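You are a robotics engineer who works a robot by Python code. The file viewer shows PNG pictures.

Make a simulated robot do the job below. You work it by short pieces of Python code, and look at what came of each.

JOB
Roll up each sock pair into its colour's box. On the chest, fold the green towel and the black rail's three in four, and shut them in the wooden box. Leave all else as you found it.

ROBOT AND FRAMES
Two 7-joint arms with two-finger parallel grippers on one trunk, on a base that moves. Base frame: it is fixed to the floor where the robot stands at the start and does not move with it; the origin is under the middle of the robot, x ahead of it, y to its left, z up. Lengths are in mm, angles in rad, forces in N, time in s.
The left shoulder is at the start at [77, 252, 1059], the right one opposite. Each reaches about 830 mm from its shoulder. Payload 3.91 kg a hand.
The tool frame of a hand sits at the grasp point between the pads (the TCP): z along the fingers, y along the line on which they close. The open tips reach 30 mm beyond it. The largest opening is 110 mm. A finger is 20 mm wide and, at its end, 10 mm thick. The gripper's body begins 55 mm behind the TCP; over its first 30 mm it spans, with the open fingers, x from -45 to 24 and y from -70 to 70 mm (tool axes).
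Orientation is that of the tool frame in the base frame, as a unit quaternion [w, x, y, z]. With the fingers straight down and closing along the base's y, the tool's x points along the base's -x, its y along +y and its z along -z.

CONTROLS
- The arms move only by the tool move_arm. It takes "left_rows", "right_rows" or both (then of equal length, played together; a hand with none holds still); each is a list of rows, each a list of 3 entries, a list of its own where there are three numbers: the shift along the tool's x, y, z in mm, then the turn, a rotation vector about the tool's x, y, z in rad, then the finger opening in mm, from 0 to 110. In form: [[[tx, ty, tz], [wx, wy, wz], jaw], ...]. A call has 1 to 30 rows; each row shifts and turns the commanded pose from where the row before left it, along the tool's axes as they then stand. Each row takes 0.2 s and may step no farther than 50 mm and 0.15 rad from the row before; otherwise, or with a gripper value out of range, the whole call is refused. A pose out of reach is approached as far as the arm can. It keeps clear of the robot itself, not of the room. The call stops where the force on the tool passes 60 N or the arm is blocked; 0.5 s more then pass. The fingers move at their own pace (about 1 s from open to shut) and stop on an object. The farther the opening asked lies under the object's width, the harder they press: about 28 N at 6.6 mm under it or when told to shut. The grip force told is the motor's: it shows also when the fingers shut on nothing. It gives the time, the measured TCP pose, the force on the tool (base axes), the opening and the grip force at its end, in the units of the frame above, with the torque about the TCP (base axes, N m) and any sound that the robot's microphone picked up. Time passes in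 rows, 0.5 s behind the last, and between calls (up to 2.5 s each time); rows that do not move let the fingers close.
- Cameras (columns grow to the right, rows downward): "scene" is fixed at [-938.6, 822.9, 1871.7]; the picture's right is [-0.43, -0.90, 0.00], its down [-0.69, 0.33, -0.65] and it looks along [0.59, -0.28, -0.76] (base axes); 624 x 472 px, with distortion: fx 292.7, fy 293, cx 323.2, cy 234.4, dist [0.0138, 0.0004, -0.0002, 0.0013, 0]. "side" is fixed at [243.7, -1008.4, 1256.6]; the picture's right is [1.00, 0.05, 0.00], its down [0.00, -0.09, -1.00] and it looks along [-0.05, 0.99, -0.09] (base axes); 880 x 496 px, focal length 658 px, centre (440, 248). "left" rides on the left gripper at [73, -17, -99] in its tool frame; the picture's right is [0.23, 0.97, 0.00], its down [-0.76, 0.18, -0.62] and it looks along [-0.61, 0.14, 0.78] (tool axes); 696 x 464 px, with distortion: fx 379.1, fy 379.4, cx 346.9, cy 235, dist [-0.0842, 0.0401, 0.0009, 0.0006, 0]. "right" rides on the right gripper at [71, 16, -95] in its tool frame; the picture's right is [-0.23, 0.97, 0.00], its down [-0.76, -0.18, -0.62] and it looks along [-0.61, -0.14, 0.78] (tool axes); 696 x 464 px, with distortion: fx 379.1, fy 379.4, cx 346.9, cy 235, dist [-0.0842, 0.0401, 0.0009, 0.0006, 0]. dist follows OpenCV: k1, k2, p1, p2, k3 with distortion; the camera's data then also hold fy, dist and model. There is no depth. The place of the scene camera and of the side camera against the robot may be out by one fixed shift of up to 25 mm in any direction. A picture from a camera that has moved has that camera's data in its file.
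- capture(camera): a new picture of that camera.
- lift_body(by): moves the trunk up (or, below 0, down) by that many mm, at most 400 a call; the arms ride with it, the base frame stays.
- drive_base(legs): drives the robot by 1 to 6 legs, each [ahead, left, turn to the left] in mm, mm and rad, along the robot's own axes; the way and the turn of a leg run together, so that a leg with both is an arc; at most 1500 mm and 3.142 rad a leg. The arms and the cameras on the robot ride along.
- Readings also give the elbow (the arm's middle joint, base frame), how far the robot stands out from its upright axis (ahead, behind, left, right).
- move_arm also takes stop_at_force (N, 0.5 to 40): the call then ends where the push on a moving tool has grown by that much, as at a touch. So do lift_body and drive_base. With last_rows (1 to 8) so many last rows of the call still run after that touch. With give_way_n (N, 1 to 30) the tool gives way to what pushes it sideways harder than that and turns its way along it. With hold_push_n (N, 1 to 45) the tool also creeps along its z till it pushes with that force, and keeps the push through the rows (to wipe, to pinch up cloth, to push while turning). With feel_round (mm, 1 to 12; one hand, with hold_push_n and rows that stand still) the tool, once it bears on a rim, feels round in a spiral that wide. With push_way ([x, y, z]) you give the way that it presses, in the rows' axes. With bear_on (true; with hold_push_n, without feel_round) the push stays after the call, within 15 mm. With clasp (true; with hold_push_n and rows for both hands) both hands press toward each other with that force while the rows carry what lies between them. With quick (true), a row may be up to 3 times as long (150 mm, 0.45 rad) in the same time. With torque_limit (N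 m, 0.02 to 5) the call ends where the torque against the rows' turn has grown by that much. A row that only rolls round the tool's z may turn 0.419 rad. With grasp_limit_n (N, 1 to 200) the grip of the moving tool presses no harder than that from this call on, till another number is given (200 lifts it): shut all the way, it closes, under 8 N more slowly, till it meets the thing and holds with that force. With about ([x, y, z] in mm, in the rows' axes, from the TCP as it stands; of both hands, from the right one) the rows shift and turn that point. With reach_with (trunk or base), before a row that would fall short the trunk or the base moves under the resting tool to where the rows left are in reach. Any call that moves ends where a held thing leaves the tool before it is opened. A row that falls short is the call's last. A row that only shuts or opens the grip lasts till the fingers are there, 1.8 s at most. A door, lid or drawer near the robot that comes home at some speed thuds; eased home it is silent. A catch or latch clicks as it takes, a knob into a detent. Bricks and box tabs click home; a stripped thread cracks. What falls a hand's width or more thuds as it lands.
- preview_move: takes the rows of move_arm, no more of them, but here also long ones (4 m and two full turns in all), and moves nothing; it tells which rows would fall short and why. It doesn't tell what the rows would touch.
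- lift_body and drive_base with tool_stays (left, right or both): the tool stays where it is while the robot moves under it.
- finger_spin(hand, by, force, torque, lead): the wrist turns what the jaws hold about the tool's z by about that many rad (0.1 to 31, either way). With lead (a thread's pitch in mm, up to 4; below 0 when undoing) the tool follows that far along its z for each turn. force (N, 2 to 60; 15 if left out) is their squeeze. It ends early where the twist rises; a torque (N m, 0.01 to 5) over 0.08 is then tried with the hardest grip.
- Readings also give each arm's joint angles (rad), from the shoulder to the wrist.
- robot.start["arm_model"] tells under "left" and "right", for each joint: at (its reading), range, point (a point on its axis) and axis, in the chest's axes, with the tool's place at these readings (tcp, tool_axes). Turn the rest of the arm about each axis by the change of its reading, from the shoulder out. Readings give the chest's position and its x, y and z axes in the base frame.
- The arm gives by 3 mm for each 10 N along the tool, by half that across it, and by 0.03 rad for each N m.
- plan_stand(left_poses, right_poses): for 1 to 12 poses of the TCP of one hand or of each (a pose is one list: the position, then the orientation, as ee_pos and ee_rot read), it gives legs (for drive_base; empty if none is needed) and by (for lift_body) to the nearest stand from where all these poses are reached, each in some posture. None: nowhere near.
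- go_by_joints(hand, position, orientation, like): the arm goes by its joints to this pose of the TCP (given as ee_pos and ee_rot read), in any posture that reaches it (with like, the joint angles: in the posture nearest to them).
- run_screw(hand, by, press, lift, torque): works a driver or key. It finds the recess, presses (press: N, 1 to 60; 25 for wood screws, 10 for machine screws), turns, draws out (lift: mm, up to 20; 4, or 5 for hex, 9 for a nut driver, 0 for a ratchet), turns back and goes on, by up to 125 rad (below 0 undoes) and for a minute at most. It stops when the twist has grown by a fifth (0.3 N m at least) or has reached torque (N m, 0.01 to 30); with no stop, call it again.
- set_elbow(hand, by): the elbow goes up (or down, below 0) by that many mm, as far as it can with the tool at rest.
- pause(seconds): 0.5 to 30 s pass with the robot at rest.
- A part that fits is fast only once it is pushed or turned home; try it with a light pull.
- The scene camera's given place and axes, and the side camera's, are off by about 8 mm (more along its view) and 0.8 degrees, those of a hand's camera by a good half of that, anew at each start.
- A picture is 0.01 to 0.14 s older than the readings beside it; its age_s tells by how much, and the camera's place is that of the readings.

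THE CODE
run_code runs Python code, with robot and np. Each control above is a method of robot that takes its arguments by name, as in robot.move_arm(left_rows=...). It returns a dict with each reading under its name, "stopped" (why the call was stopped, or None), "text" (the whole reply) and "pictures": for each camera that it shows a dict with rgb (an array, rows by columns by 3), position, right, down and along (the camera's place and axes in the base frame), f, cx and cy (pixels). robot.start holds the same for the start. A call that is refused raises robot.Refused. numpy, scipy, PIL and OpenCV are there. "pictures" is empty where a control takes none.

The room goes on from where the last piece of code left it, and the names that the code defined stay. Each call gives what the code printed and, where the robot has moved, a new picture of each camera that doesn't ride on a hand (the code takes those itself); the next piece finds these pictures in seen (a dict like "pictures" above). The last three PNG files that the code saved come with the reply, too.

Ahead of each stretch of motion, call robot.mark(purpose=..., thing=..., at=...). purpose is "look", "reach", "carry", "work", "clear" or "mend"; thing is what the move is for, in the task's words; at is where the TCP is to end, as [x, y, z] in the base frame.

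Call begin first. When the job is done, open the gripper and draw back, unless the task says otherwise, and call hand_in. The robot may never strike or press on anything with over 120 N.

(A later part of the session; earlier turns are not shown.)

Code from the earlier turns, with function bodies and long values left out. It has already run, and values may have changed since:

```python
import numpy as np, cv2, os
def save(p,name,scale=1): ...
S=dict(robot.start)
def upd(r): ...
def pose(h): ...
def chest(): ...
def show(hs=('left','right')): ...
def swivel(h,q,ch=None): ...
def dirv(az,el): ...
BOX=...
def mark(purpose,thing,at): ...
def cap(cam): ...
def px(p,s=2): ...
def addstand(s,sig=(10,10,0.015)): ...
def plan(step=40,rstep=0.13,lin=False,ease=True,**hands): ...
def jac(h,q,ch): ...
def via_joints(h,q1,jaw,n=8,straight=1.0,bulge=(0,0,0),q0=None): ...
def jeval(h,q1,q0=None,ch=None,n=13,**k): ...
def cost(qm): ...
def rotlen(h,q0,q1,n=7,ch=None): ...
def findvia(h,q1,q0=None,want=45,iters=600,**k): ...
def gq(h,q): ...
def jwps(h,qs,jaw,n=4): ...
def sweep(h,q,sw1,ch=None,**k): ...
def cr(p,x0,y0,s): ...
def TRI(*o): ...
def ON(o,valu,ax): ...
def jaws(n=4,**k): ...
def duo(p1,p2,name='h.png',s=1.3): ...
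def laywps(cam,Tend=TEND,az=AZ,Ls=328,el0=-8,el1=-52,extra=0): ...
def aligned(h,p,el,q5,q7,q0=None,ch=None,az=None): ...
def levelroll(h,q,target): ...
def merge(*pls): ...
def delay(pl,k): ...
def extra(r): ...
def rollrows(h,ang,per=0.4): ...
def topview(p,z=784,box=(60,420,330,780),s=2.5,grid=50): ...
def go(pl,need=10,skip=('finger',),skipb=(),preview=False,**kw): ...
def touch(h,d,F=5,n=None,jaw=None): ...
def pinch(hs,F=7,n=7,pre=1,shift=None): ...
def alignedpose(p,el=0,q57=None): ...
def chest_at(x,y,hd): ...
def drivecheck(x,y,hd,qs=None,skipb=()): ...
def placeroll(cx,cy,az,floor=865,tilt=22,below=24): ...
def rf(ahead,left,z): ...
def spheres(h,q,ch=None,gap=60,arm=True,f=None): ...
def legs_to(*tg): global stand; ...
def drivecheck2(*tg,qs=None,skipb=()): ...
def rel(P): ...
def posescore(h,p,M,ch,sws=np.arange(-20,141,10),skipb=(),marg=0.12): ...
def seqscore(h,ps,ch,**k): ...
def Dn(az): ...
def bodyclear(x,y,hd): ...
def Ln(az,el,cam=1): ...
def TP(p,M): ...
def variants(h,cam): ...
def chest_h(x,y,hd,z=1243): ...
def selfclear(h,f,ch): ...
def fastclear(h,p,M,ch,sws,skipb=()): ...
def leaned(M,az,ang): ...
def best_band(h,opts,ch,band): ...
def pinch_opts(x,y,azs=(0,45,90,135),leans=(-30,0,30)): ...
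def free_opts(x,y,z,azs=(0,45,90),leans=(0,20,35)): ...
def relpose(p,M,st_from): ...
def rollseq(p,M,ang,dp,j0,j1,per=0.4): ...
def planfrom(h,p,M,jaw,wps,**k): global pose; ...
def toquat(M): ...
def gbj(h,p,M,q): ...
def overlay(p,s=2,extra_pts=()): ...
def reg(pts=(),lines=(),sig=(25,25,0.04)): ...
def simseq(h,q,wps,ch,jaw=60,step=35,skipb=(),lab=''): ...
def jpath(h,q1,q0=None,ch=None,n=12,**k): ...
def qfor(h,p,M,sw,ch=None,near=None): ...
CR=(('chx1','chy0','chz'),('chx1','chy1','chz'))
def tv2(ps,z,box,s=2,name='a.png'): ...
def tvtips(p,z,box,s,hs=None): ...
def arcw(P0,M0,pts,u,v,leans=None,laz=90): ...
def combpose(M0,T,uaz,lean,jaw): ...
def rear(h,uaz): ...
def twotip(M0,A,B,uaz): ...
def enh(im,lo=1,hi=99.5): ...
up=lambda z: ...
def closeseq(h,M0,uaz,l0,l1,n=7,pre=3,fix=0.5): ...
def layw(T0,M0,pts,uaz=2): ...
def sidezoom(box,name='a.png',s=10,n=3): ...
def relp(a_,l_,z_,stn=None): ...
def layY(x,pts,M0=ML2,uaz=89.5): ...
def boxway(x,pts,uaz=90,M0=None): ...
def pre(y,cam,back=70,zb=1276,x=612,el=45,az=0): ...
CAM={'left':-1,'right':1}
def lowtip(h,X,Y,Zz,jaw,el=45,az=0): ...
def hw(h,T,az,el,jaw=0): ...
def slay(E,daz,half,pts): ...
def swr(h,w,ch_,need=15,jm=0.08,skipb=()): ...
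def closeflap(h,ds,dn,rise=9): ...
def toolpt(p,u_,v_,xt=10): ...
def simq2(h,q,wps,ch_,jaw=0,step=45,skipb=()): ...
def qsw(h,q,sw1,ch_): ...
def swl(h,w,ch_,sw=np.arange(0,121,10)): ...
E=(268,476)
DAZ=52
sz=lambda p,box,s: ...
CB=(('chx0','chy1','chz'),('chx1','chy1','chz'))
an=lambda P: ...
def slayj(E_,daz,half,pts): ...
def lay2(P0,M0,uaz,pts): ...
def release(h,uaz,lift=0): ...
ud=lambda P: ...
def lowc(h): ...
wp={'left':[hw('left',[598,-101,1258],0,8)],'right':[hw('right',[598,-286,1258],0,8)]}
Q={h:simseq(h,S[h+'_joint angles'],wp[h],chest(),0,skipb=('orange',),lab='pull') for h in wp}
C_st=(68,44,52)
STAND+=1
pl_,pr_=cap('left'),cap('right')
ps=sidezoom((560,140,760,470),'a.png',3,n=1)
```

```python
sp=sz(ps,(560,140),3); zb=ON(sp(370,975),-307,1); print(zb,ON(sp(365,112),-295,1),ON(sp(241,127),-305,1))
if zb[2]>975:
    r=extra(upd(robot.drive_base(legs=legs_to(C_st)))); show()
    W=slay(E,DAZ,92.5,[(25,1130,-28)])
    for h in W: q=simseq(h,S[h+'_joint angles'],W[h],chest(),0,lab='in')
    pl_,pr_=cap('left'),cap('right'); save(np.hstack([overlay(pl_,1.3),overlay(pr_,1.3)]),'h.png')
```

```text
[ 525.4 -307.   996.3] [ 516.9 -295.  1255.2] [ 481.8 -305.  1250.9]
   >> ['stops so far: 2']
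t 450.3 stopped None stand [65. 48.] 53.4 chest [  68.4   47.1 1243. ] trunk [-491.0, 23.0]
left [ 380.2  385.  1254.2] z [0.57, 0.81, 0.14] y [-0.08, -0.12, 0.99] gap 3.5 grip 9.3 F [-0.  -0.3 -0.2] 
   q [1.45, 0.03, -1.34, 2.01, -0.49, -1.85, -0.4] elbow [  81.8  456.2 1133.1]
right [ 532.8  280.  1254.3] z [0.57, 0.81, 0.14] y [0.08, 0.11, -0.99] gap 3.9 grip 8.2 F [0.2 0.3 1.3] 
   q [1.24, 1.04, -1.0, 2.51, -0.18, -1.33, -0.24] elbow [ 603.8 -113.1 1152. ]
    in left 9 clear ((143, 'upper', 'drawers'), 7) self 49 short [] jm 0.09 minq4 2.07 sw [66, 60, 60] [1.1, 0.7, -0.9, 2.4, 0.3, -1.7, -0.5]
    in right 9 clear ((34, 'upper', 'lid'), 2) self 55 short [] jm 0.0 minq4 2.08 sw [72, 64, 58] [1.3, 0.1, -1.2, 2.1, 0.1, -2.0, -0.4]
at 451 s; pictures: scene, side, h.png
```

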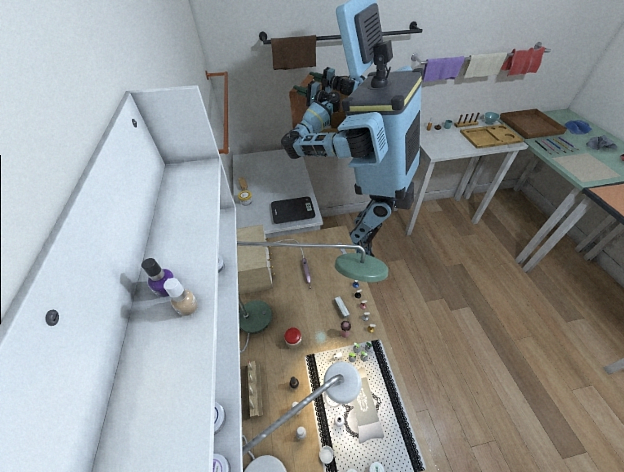

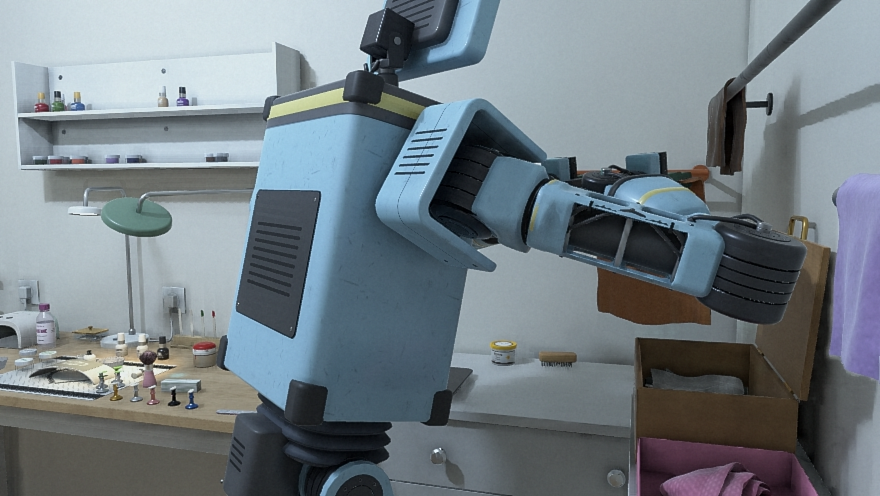

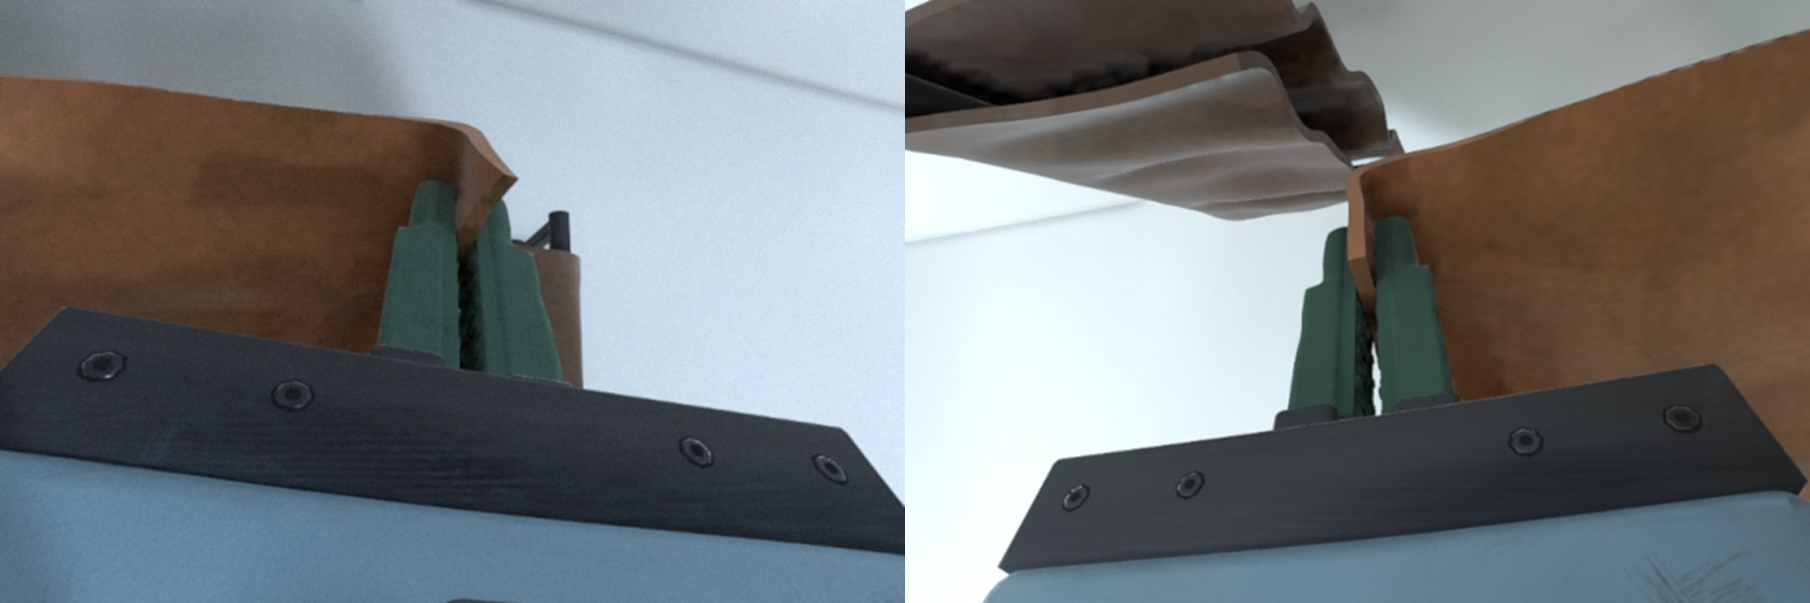

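```python
HALF=92.5
def mid(W0,t,z,el):
    out={}
    for h in W0:
        p,M=pose(h); T0=p+30*M[:,2]; T1=W0[h][0][0]+30*W0[h][0][1][:,2]; T=T0+(T1-T0)*t; T[2]=z; out[h]=[hw(h,T,53.5,el)]
    return out
W0=slay(E,DAZ,HALF,[(20,1130,-28)]); Wm=mid(W0,0.5,1240,-5)
W1=slay(E,DAZ,HALF,[(-8,1058,-42),(32,1032,-46),(100,975,-50),(160,915,-50),(203,870,-48)]); W2=slay(E,DAZ,HALF,[(158,880,-51),(112,868,-54),(72,830,-54),(40,799,-52)])
for sw0 in (95,105):
    q=sweep('right',np.array(S['right_joint angles']),sw0,gap=0)
    q=simseq('right',q,Wm['right']+W0['right'],chest(),0,lab='in'); q=simseq('right',q,W1['right'],chest(),0,lab='s1'); q=simseq('right',q,W2['right'],chest(),0,lab='s2')
q=simseq('left',S['left_joint angles'],Wm['left']+W0['left'],chest(),0,lab='in'); q=simseq('left',q,W1['left'],chest(),0,lab='s1'); q=simseq('left',q,W2['left'],chest(),0,lab='s2')
```

```text
sweep 74 -> 95 ((49, 'upper', 'wallX'), 88) [1.93, 1.1, -1.77, 2.51, -0.18, -1.39, 0.12] dz 106
    in right 9 clear ((42, 'upper', 'lid'), 2) self 65 short [] jm 0.0 minq4 2.09 sw [95, 95, 90] [1.8, 0.2, -1.6, 2.1, 0.5, -1.9, 0.2]
    s1 right 12 clear ((62, 'fore', 'wbL'), 11) self 42 short [] jm 0.14 minq4 0.97 sw [89, 85, 86] [1.4, 0.0, -1.7, 1.0, 0.6, -1.0, -0.2]
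    s2 right 7 clear ((38, 'upper', 'wbF'), 6) self 47 short [] jm 0.46 minq4 1.08 sw [85, 84, 82] [1.3, 0.2, -1.8, 1.5, 0.4, -1.3, 0.1]
  sweep 74 -> 105 ((15, 'upper', 'brail'), 105) [2.25, 1.04, -2.11, 2.51, -0.17, -1.42, 0.29] dz 157
    in right 9 clear ((-10, 'upper', 'brail'), 2) self 57 short [] jm 0.0 minq4 2.09 sw [106, 110, 105] [2.0, 0.2, -1.8, 2.1, 0.7, -1.7, 0.4]
    s1 right 12 clear ((66, 'upper', 'brown'), 2) self 40 short [] jm 0.27 minq4 0.97 sw [104, 100, 100] [1.6, -0.0, -1.9, 1.0, 0.7, -0.9, -0.1]
    s2 right 7 clear ((48, 'body', 'chest'), 6) self 45 short [] jm 0.44 minq4 1.08 sw [100, 98, 97] [1.5, 0.1, -2.0, 1.5, 0.5, -1.2, 0.3]
    in left 9 clear ((140, 'upper', 'drawers'), 8) self 50 short [] jm 0.07 minq4 2.08 sw [66, 59, 58] [1.1, 0.7, -0.8, 2.4, 0.3, -1.7, -0.5]
    s1 left 12 clear ((110, 'cam', 'jar'), 11) self 86 short [] jm 0.05 minq4 1.3 sw [59, 57, 55] [1.1, 0.4, -1.0, 1.3, 0.4, -1.0, -0.8]
    s2 left 7 clear ((40, 'body', 'scale'), 6) self 90 short [] jm 0.71 minq4 1.4 sw [55, 57, 58] [0.7, 0.6, -1.0, 1.8, 0.2, -1.2, -0.5]
at 451 s; pictures: none, as the robot has not moved
```

```python
r=extra(upd(robot.set_elbow(hand='right',by=108))); print(swivel('right',np.array(S['right_joint angles'])))
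r=go(plan(step=32,**{h:Wm[h]+W0[h] for h in CAM}),need=25); show()
pl_,pr_=cap('left'),cap('right'); save(np.hstack([overlay(pl_,1.3),overlay(pr_,1.3)]),'h.png')
ps=sidezoom((470,220,660,420),'a.png',5,n=1)
```

```text
>> ['stops so far: 2']
96.070908693786
left 10 rows, clear ((138, 'upper', 'drawers'), 9) short [] sw 58
right 10 rows, clear ((36, 'upper', 'brail'), 3) short [] sw 92
   >> ["left joints allow a turn about the tool's z of: [3.665, -2.793]", "right joints allow a turn about the tool's z of: [3.84, -3.84]", 'stops so far: 2']
t 457.0 stopped None stand [65. 48.] 53.4 chest [  68.2   47.  1244. ] trunk [-491.0, 23.0]
left [ 190.9  527.4 1143.4] z [0.55, 0.69, -0.47] y [0.29, 0.37, 0.88] gap 3.5 grip 9.7 F [-0.1 -0.2 -0.2] 
   q [1.09, 0.73, -0.83, 2.44, 0.3, -1.7, -0.52] elbow [-159.6  507.3 1084.9]
right [ 336.6  414.5 1143.6] z [0.55, 0.69, -0.47] y [-0.28, -0.37, -0.88] gap 3.9 grip 8.3 F [0.1 0.  0.6] 
   q [1.8, 0.21, -1.61, 2.09, 0.51, -1.85, 0.19] elbow [ 512.9  154.  1243.1]
at 458 s; pictures: scene, side, h.png, a.png
```

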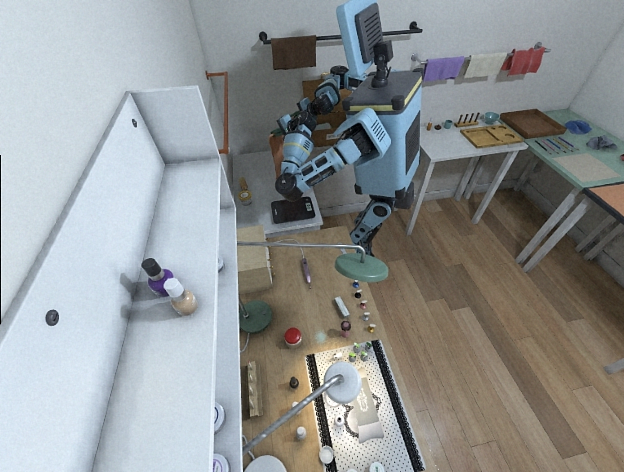

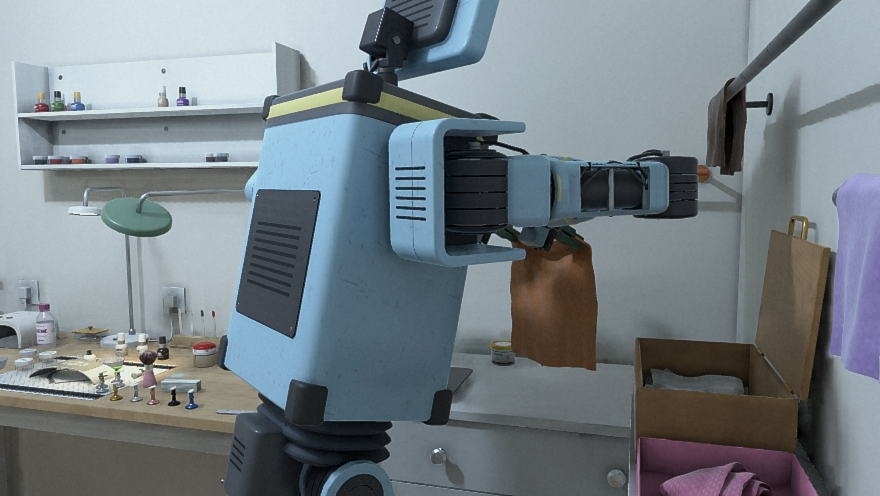

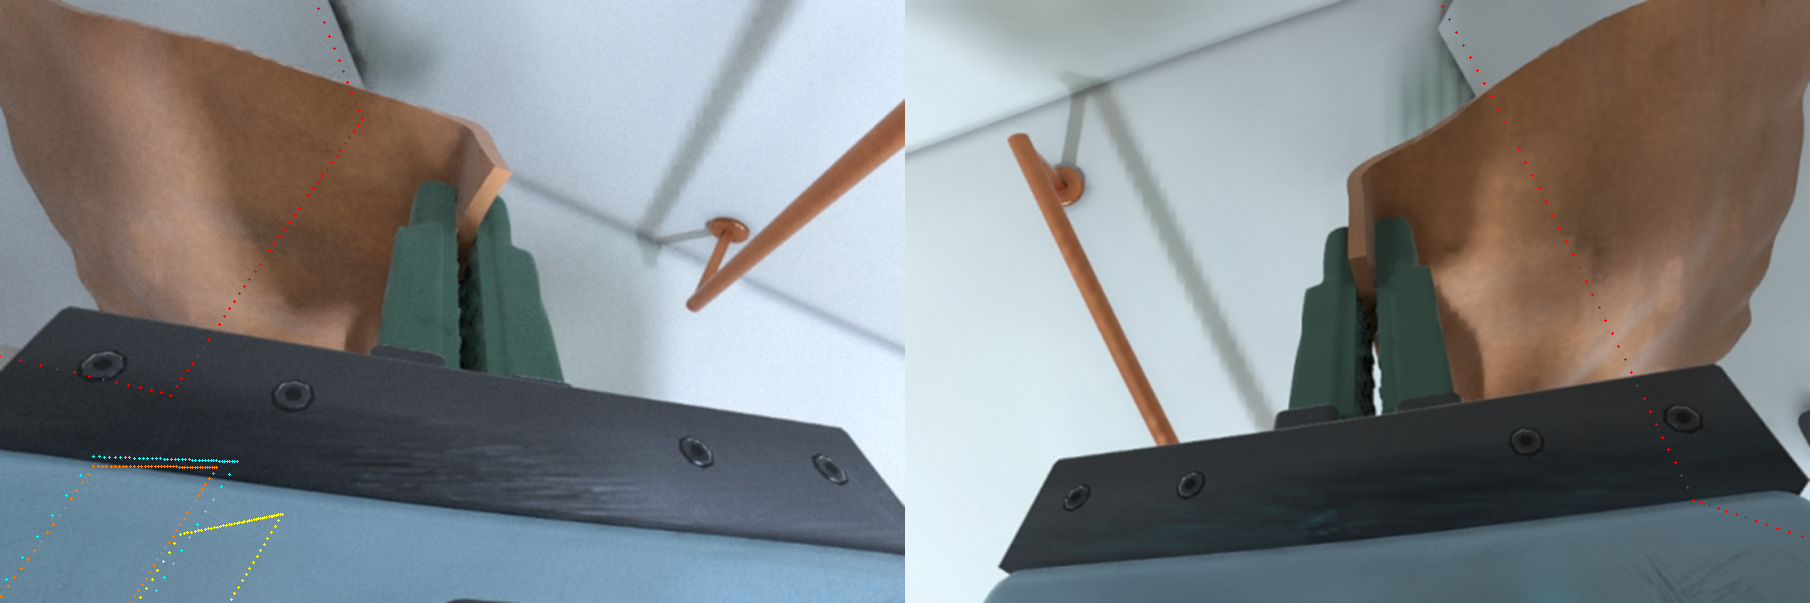

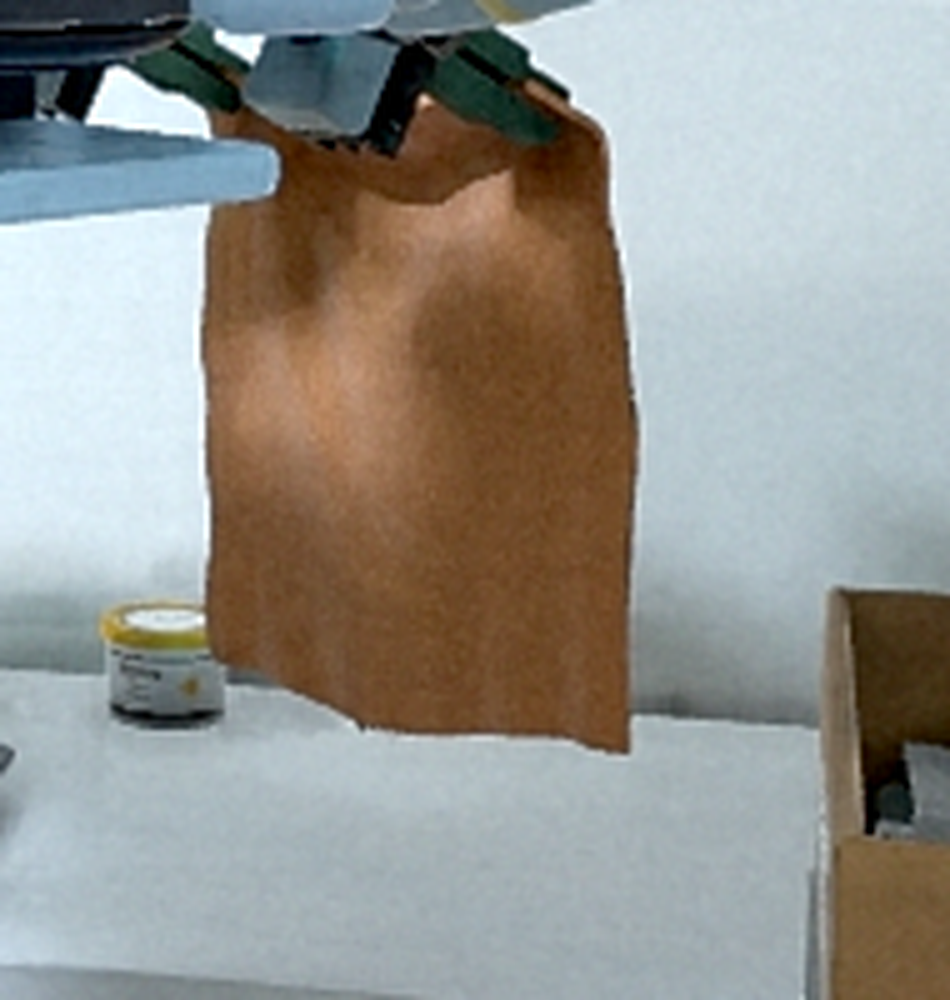

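```python
HALF=94.5
W1=slay(E,DAZ,HALF,[(-10,1062,-42),(30,1036,-46),(98,978,-50),(158,917,-50),(200,871,-48)])
mark('work','orange towel',W1['left'][-1][0])
r=go(plan(step=24,**W1)); show()
pl_,pr_=cap('left'),cap('right'); save(np.hstack([overlay(pl_,1.3),overlay(pr_,1.3)]),'h.png')
ps=sidezoom((470,260,660,440),'a.png',5)
```

```text
left 16 rows, clear ((110, 'body', 'jar'), 15) short [] sw 55
right 16 rows, clear ((63, 'fore', 'wbL'), 15) short [] sw 87
   >> ["left joints allow a turn about the tool's z of: [3.316, -3.316]", "right joints allow a turn about the tool's z of: [3.84, -3.142]", 'stops so far: 2']
t 461.8 stopped None stand [65. 48.] 53.4 chest [  68.7   47.9 1242.7] trunk [-491.0, 23.0]
left [304.9 676.7 893.9] z [0.41, 0.53, -0.74] y [0.46, 0.58, 0.67] gap 3.5 grip 9.2 F [ 0.2 -0.2 -0.1] 
   q [1.05, 0.41, -0.95, 1.32, 0.38, -1.05, -0.8] elbow [ -64.6  475.6 1039. ]
right [452.8 559.5 892.9] z [0.41, 0.52, -0.75] y [-0.46, -0.59, -0.66] gap 3.9 grip 8.4 F [-0.1  0.2  0.6] 
   q [1.45, 0.04, -1.66, 1.0, 0.59, -1.02, -0.22] elbow [ 455.   175.1 1123. ]
at 462 s; pictures: scene, side, h.png, a.png
```

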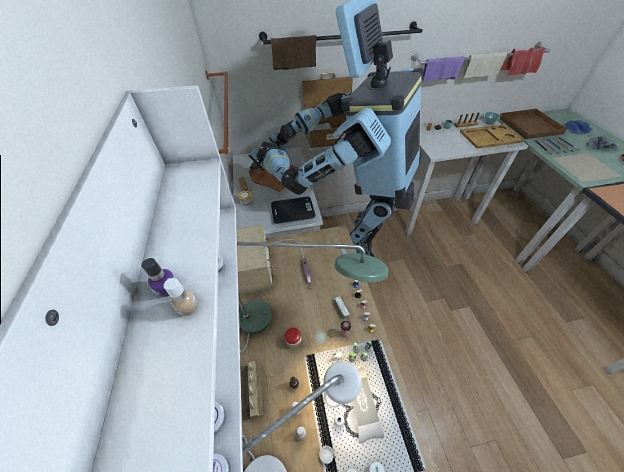

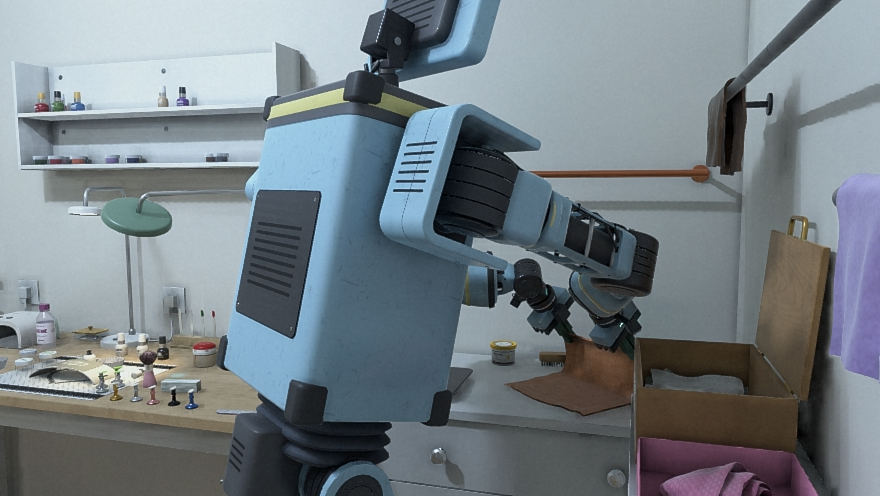

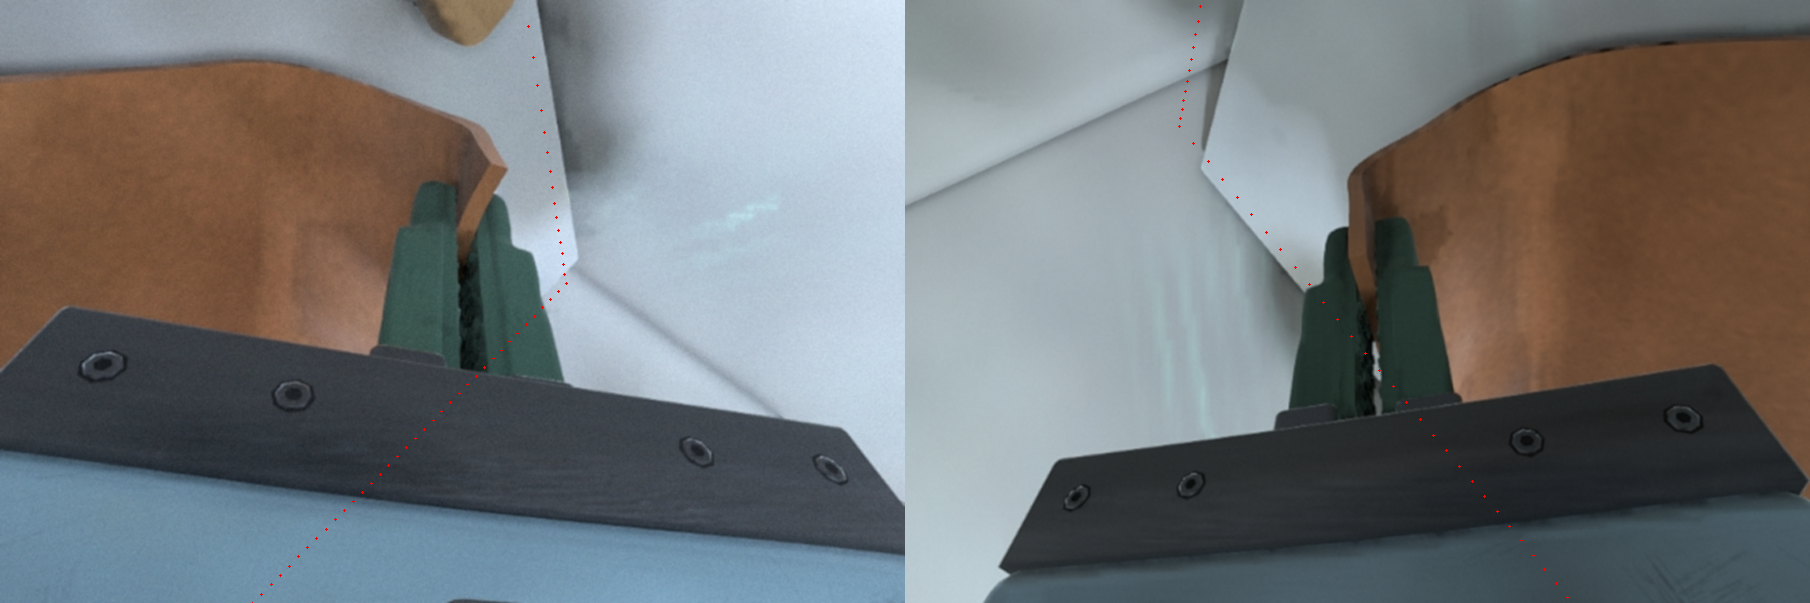

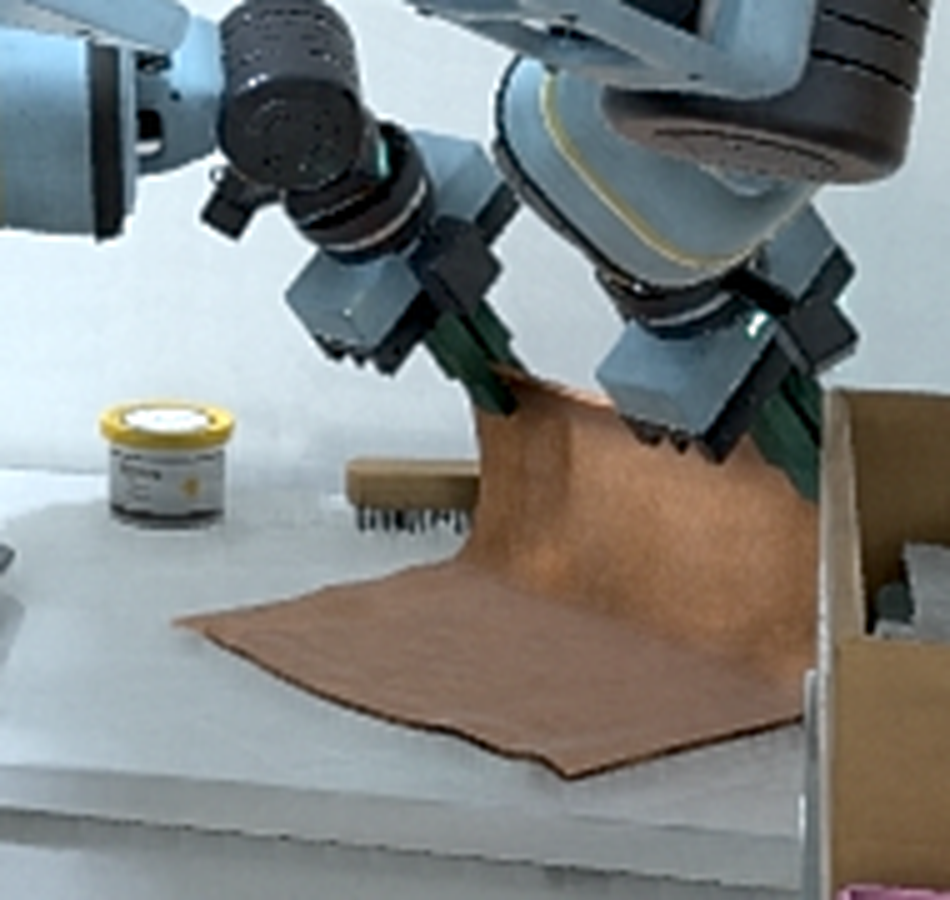

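```python
l_,r_=px(pl_,1.3),px(pr_,1.3)
reg(pts=[(('chx1','chy1','chz'),l_(577,259)),(('chx1','chy1','chz'),r_(1202-905,167))],lines=[(*CB,l_(538,5)),(*CB,r_(1305-905,293)),(*CR,r_(1242-905,3))])
def frame_from_hands(a_now):
    T={h:pose(h)[0]+30*pose(h)[1][:,2] for h in CAM}; v_=T['left']-T['right']; daz=np.degrees(np.arctan2(v_[1],v_[0]))-90
    return ((T['left']+T['right'])/2-dirv(daz,0)*a_now)*[1,1,0],daz
E3,DAZ2=frame_from_hands(200); d_,n_=dirv(DAZ2,0),dirv(DAZ2+90,0); print(E3,DAZ2)
sp=sz(ps,(470,260),5); print(an(ON(sp(568,777),783,2)),an(ON(sp(175,624),783,2)))
r=go(plan(step=20,**slay(E3[:2],DAZ2,HALF,[(156,880,-51),(110,868,-54),(70,830,-54)]))); show()
pl_,pr_=cap('left'),cap('right'); duo(pl_,pr_)
ps=sidezoom((470,260,660,440),'a.png',5)
```

```text
res px [-1.8 -3.3 -0.5 -0.5  0.5 -1.8 -0.2] stand [65. 48.] 53.4 -> [76. 47.] 51.9
[289.7 470.7   0. ] 50.03284347102817
[  12.2 -122.   783. ] [ 10.7 125.7 783. ]
left 9 rows, clear ((83, 'body', 'chest'), 8) short [] sw 58
right 9 rows, clear ((42, 'fore', 'wbF'), 8) short [] sw 83
   >> ["left joints allow a turn about the tool's z of: [3.491, -2.967]", "right joints allow a turn about the tool's z of: [3.84, -3.665]", 'stops so far: 2']
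t 464.2 stopped None stand [76. 47.] 51.9 chest [  80.    46.4 1243.1] trunk [-491.0, 23.0]
left [250.7 571.9 854.3] z [0.38, 0.45, -0.81] y [0.52, 0.62, 0.59] gap 3.5 grip 9.6 F [ 0.2 -0.  -0.2] 
   q [0.82, 0.6, -0.97, 1.76, 0.32, -1.23, -0.64] elbow [-127.6  458.7 1009. ]
right [395.4 449.7 853.6] z [0.38, 0.46, -0.8] y [-0.52, -0.62, -0.59] gap 3.9 grip 8.8 F [0.6 0.  0.3] 
   q [1.37, 0.17, -1.74, 1.48, 0.5, -1.28, 0.05] elbow [ 498.9  126.7 1098.1]
at 464 s; pictures: scene, side, h.png, a.png
```

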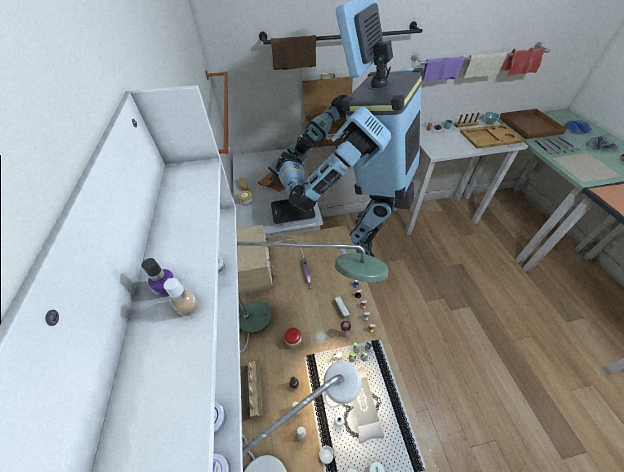

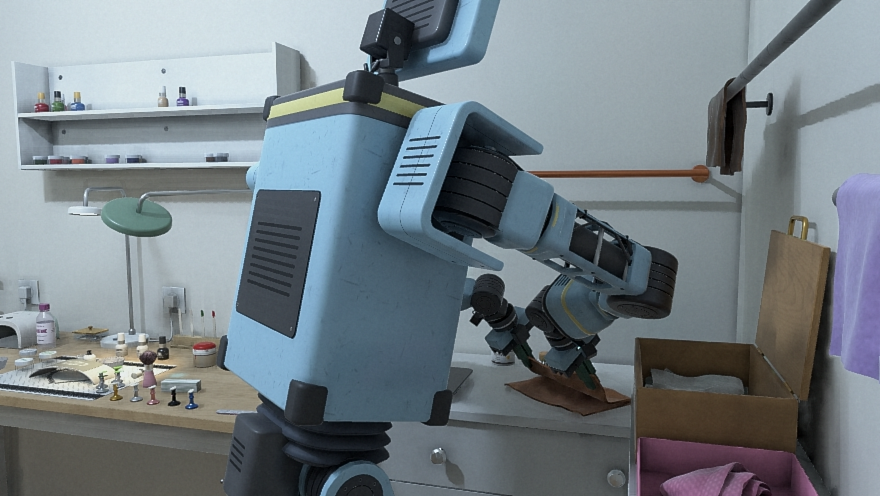

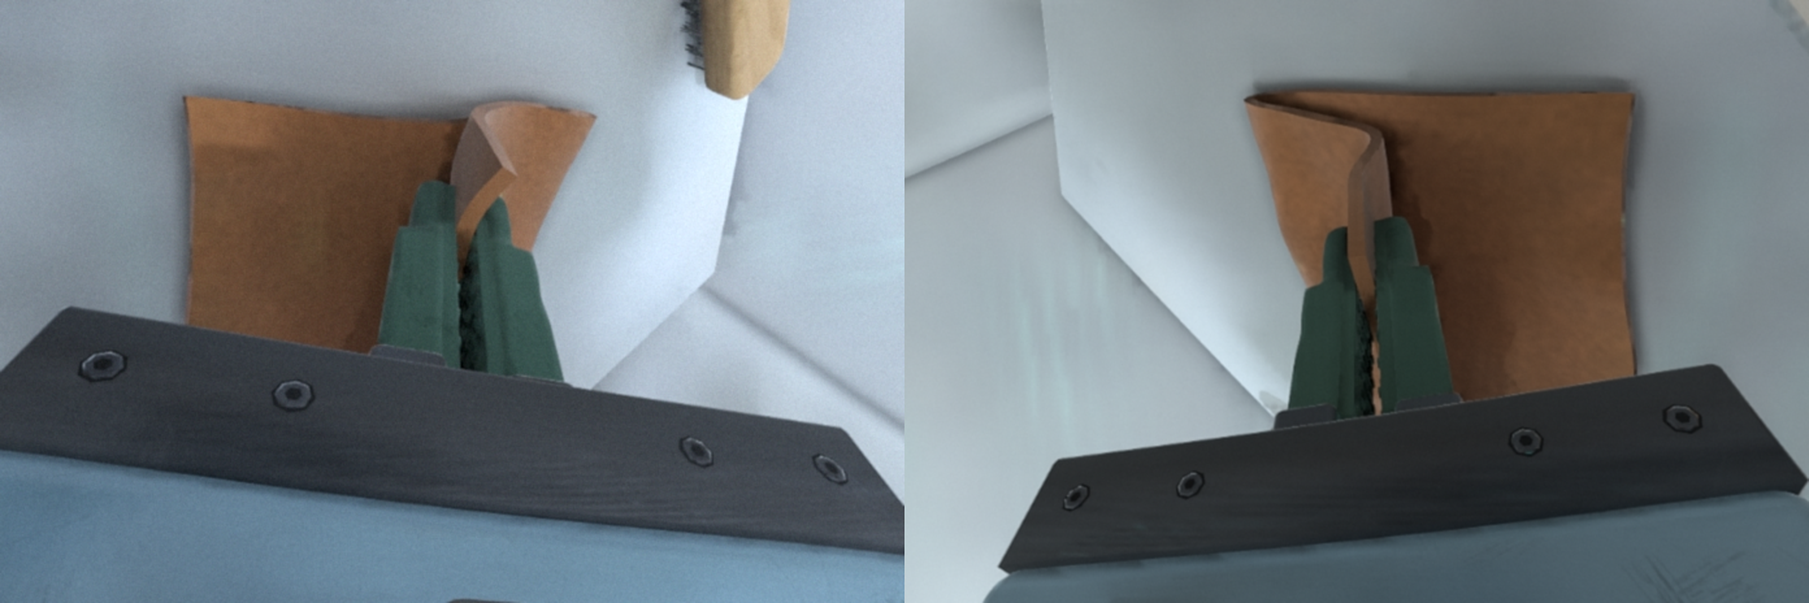

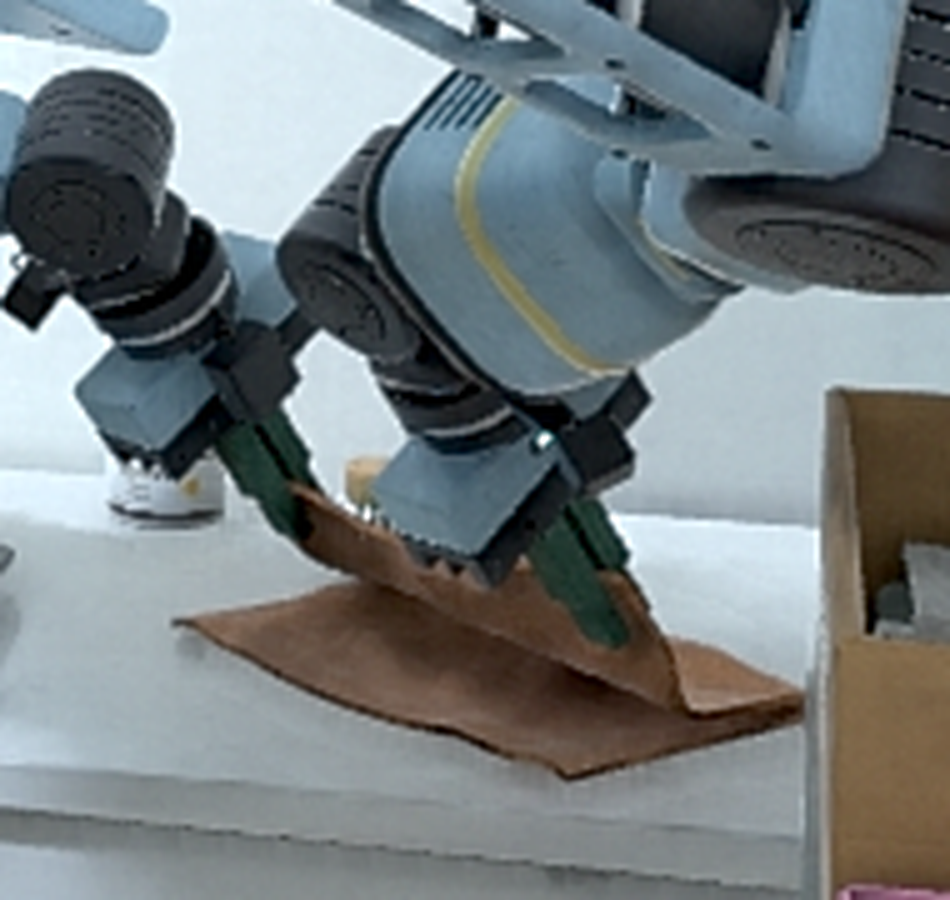

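```python
l_,r_=px(pl_,1.3),px(pr_,1.3)
print('L corner',an(ON(l_(186,98),787,2)),'hem',an(ON(l_(190,315),787,2)),'side',an(ON(l_(440,120),787,2)),'apex',an(ON(l_(596,115),793,2)),'top side',an(ON(l_(487,103),800,2)))
print('R corner',an(ON(r_(1632-905,93),787,2)),'hem',an(ON(r_(1622-905,260),787,2)),an(ON(r_(1634-905,365),787,2)),'side',an(ON(r_(1400-905,94),787,2)),'apex',an(ON(r_(1246-905,100),793,2)),'top side',an(ON(r_(1378-905,135),797,2)))
print('L edge',toolpt(pl_,464/1.3,250/1.3),'R edge',toolpt(pr_,(1366-905)/1.3,290/1.3))
for h in CAM: p,M=pose(h); print(h,an(p+30*M[:,2]))
```

```text
L corner [  8.3 112.4 787. ] hem [  3.5  41.6 787. ] side [ 90.6 105.5 787. ] apex [171.2 110.4 793. ] top side [ 98.2 116.5 800. ]
R corner [   7.9 -128.   787. ] hem [  6.2 -75.9 787. ] [ -2.  -30.9 787. ] side [  79.7 -128.4  787. ] apex [ 153.7 -130.1  793. ] top side [  84.7 -118.1  797. ]
L edge [10.  -2.4 -7. ] R edge [10.  -0.2 -3.6]
left [ 70.1  95.  830.1]
right [ 69.7 -94.5 829.5]
at 464 s; pictures: none, as the robot has not moved
```

```python
E2=tuple((E3+n_*-7)[:2])
r=go(plan(step=14,**slay(E2,DAZ2,HALF,[(53,812,-53),(42,799,-52)])))
mark('clear','orange towel',pose('left')[0]+[-40,-50,70])
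r=go(slayj(E2,DAZ2,HALF,[(41,803,-52,12),(38,807,-52,22),(28,811,-52,28),(13,818,-52,30),(-5,830,-52,34),(-17,850,-54,42),(-21,872,-56,50)])); show()
pl_,pr_=cap('left'),cap('right'); duo(pl_,pr_)
ps=sidezoom((470,260,660,440),'a.png',5)
```

```text
left 5 rows, clear ((48, 'body', 'chest'), 4) short [] sw 57
right 5 rows, clear ((30, 'fore', 'wbF'), 4) short [] sw 84
   >> ["left joints allow a turn about the tool's z of: [3.665, -2.793]", "right joints allow a turn about the tool's z of: [3.84, -3.665]", 'stops so far: 2']
left 7 rows, clear ((52, 'body', 'chest'), 0) short [] sw 57
right 7 rows, clear ((30, 'fore', 'wbF'), 0) short [] sw 80
   >> ["left joints allow a turn about the tool's z of: [3.491, -2.967]", "right joints allow a turn about the tool's z of: [3.84, -3.665]", 'stops so far: 2']
t 467.8 stopped None stand [76. 47.] 51.9 chest [  80.3   46.7 1242.8] trunk [-491.0, 23.0]
left [197.6 498.  896.8] z [0.36, 0.43, -0.83] y [0.53, 0.64, 0.56] gap 49.9 grip 0.1 F [ 0.1  0.1 -0.5] 
   q [0.73, 0.72, -0.96, 2.15, 0.32, -1.47, -0.52] elbow [-175.1  454.9 1013. ]
right [342.7 376.8 896.5] z [0.36, 0.43, -0.83] y [-0.53, -0.64, -0.56] gap 49.9 grip 0.0 F [ 0.4 -0.2  0.4] 
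   q [1.37, 0.25, -1.72, 1.86, 0.52, -1.56, 0.17] elbow [ 516.5  109.4 1100. ]
at 468 s; pictures: scene, side, h.png, a.png
```

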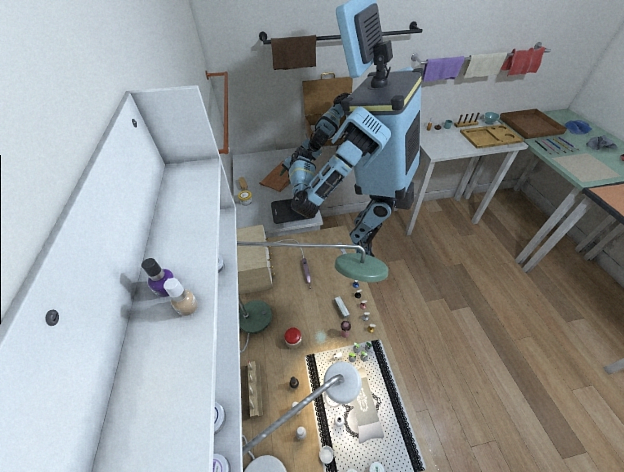

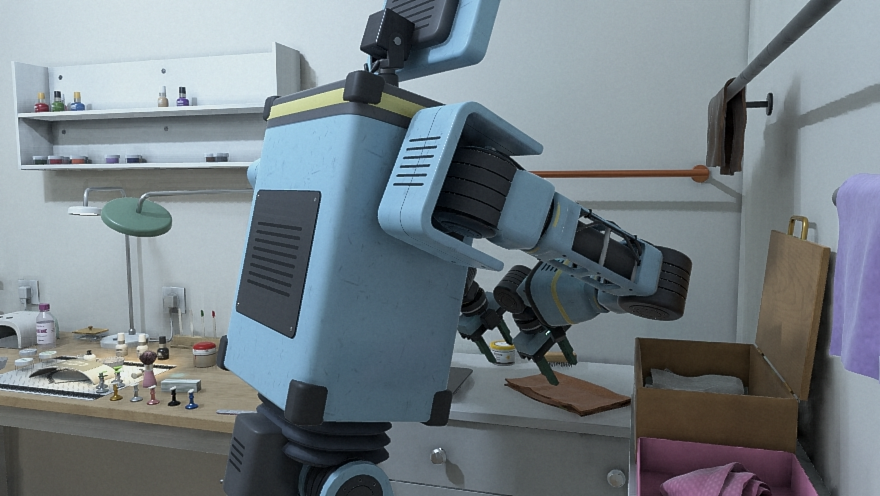

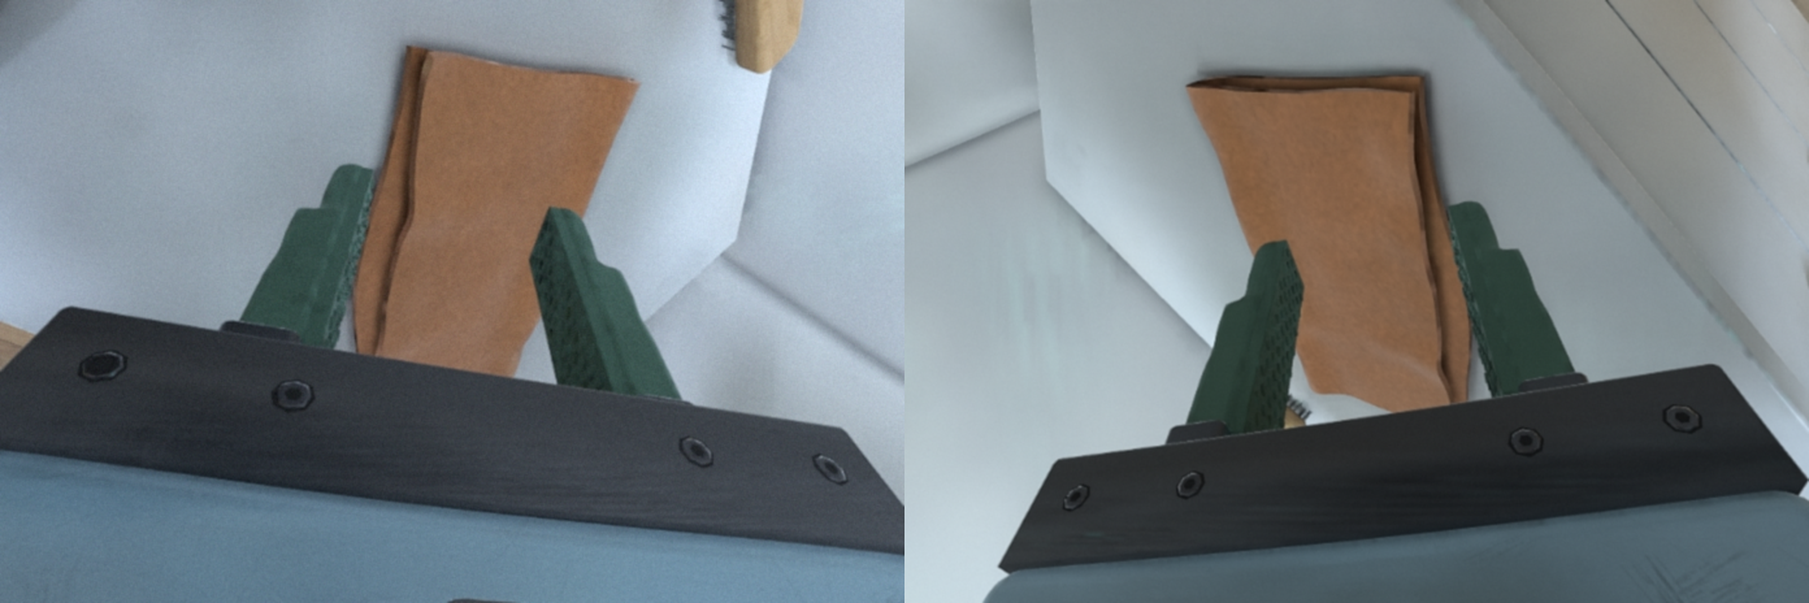

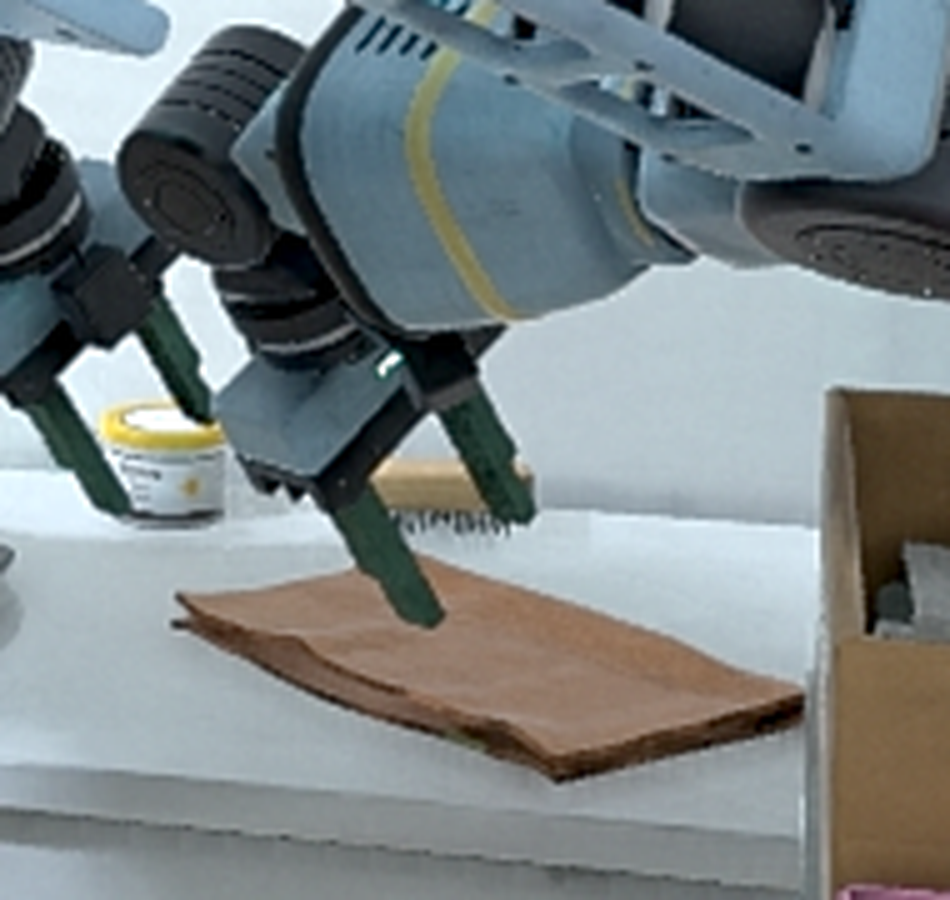

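```python
print(' '*22+''.join('%3d '%t for t in range(0,121,10)))
sv=dict(BOX); BOX.pop('brown')
for st_ in ((110,82,-10),(110,82,0),(110,82,12),(160,82,0),(160,82,12),(110,82,25)):
    c_=chest_at(*st_); print(st_,bodyclear(*st_))
    for az in (0,15):
        print('  az',az,'R pre       ',swl('right',pre(275,1,az=az)+(56,),c_))
        print('  az',az,'R grip      ',swl('right',lowtip('right',632,272,1295,44,az=az),c_))
        print('  az',az,'R pull      ',swl('right',hw('right',[598,272,1258],az,8),c_))
    print('        L pre       ',swl('left',pre(452,-1)+(56,),c_))
    print('        L pull      ',swl('left',hw('left',[598,456,1258],0,8),c_))
BOX.update(sv)
```

```text
0  10  20  30  40  50  60  70  80  90 100 110 120 
(110, 82, -10) (26, 'leg', 'ntab')
  az 0 R pre          .   .   .   .   .   .   .   .   .   .   .   .   . 
  az 0 R grip         .   .   .   .   .   .   .   .   .   .   .   .   . 
  az 0 R pull         .   .   .   .   .   .   .   .   .   .   .   .   . 
  az 15 R pre          .   .   .   .   .  85s 89s 95s 99s  .   .   .   . 
  az 15 R grip         .   .   .   .   .   .   .   .   .   .   .   .   . 
  az 15 R pull         .   .   .   .   .   .   .  99s 99s 99s 99s 99s  . 
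        L pre         62   .   .  77  99  99  99   .   .   .  22   4  12 
        L pull         .   .   .   .   .   .   .   .   .   .   .   .   . 
(110, 82, 0) (19, 'leg', 'ntab')
  az 0 R pre          .   .   .   .   .  81s 85s 92s 99s  .   .   .   . 
  az 0 R grip         .   .   .   .   .   .  84s 84s 84s 84s  .   .   . 
  az 0 R pull         .   .   .   .   .   .   .   .  99s 99s 99s  .   . 
  az 15 R pre          .   .  80s 72s 68s 68s 74  83  95  99  99  99s 99s
  az 15 R grip         .   .   .  77s 80s 80s 80s 80  80  80  80s 80s 80s
  az 15 R pull         .   .   .   .  80s 92s 99  99  99  99  99s 99s 99s
        L pre          .   .  66  81  99  99  99  99  98  55  20   5   . 
        L pull        97  99  99  99  99  99  99  82  35   0  -3  23  66 
(110, 82, 12) (49, 'leg', 'ntab')
  az 0 R pre          .   .  70s 57s 41s 40s 52  75  91  99   .   .   . 
  az 0 R grip         .   .  60s 45s 42s 53  74  84  84  84  84  84   . 
  az 0 R pull         .   .   .  59s 55s 67s 92  99   .   .   .   .   . 
  az 15 R pre         83s 73s 61s 52s 46  47  57  70  85  98  99   .   . 
  az 15 R grip         .  63s 54s 41s 43  57  80  80  80  80  80  80  80 
  az 15 R pull         .   .  61s 41s 41  60  92  99  99  99  98  81  80 
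        L pre          .  66  73  89  99  99  99  99  99  59  28  19  31 
        L pull        99  99  99  99  99  99  99  82  38   6   4  27   . 
(160, 82, 0) (60, 'leg', 'ntab')
  az 0 R pre          .   .   .   .   .  46s 57s 78s  .   .   .   .   . 
  az 0 R grip         .   .   .   .   .   .  79s 84s 84s 84s  .   .   . 
  az 0 R pull         .   .   .   .   .   .   .   .   .   .   .   .   . 
  az 15 R pre          .   .  62s 54s 49s 50s 59s 71  86  99  99s  .   . 
  az 15 R grip         .   .   .  46s 48s 62s 80s 80  80  80  80s 80s 80s
  az 15 R pull         .   .   .   .  47s 65s 95s 99s 99  99s 99s 86s 85s
        L pre         61   .   .  77  99  99  99  99  99  56  17   .   . 
        L pull         .   .   .   .   .   .   .   .   .   .   .   .   . 
(160, 82, 12) (71, 'leg', 'ntab')
  az 0 R pre          .   .  48s 21s  6s 12s 36  66  84   .   .   .   . 
  az 0 R grip         .   .  24s  9s 13s 34  63  84  84  84   .   .   . 
  az 0 R pull         .   .   .   .  32s 53s  .   .   .   .   .   .   . 
  az 15 R pre         73s 57s 44s 30s 19  26  45  63  80  90   .   .   . 
  az 15 R grip         .  46s 22s 10s 19  43  72  80  80  80  80  74   . 
  az 15 R pull         .   .  29s  8s 15s 44  81  95  86  84  69  45  41s
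        L pre          .   .  66  81  99  99  99  99  98  55  20   6   . 
        L pull        98  99  99  99  99  99  99  83  36   1  -2   .  67 
(110, 82, 25) (65, 'leg', 'knobL')
  az 0 R pre         77s 62s 44s 13  -5   2  29  61  82   .   .   .   . 
  az 0 R grip        62s 48s 17s -3   1  26  56  84  82  76   .   .   . 
  az 0 R pull         .   .  38s 18s 21  45   .   .   .   .   .   .   . 
  az 15 R pre         72s 55s 41  25  12  20  42  61  79  80   .   .   . 
  az 15 R grip        54s 41s 16   1  10  36  66  80  80  79  76  67   . 
  az 15 R pull         .  60s 23s -2   5  37  74  85  76   .   .   .  31 
        L pre         82  79  87  99  99  99  99  99  99  75  52  46  58 
        L pull        99  99  99  99  99  99  99  90  52  28  27  45  79
at 468 s; pictures: none, as the robot has not moved
```

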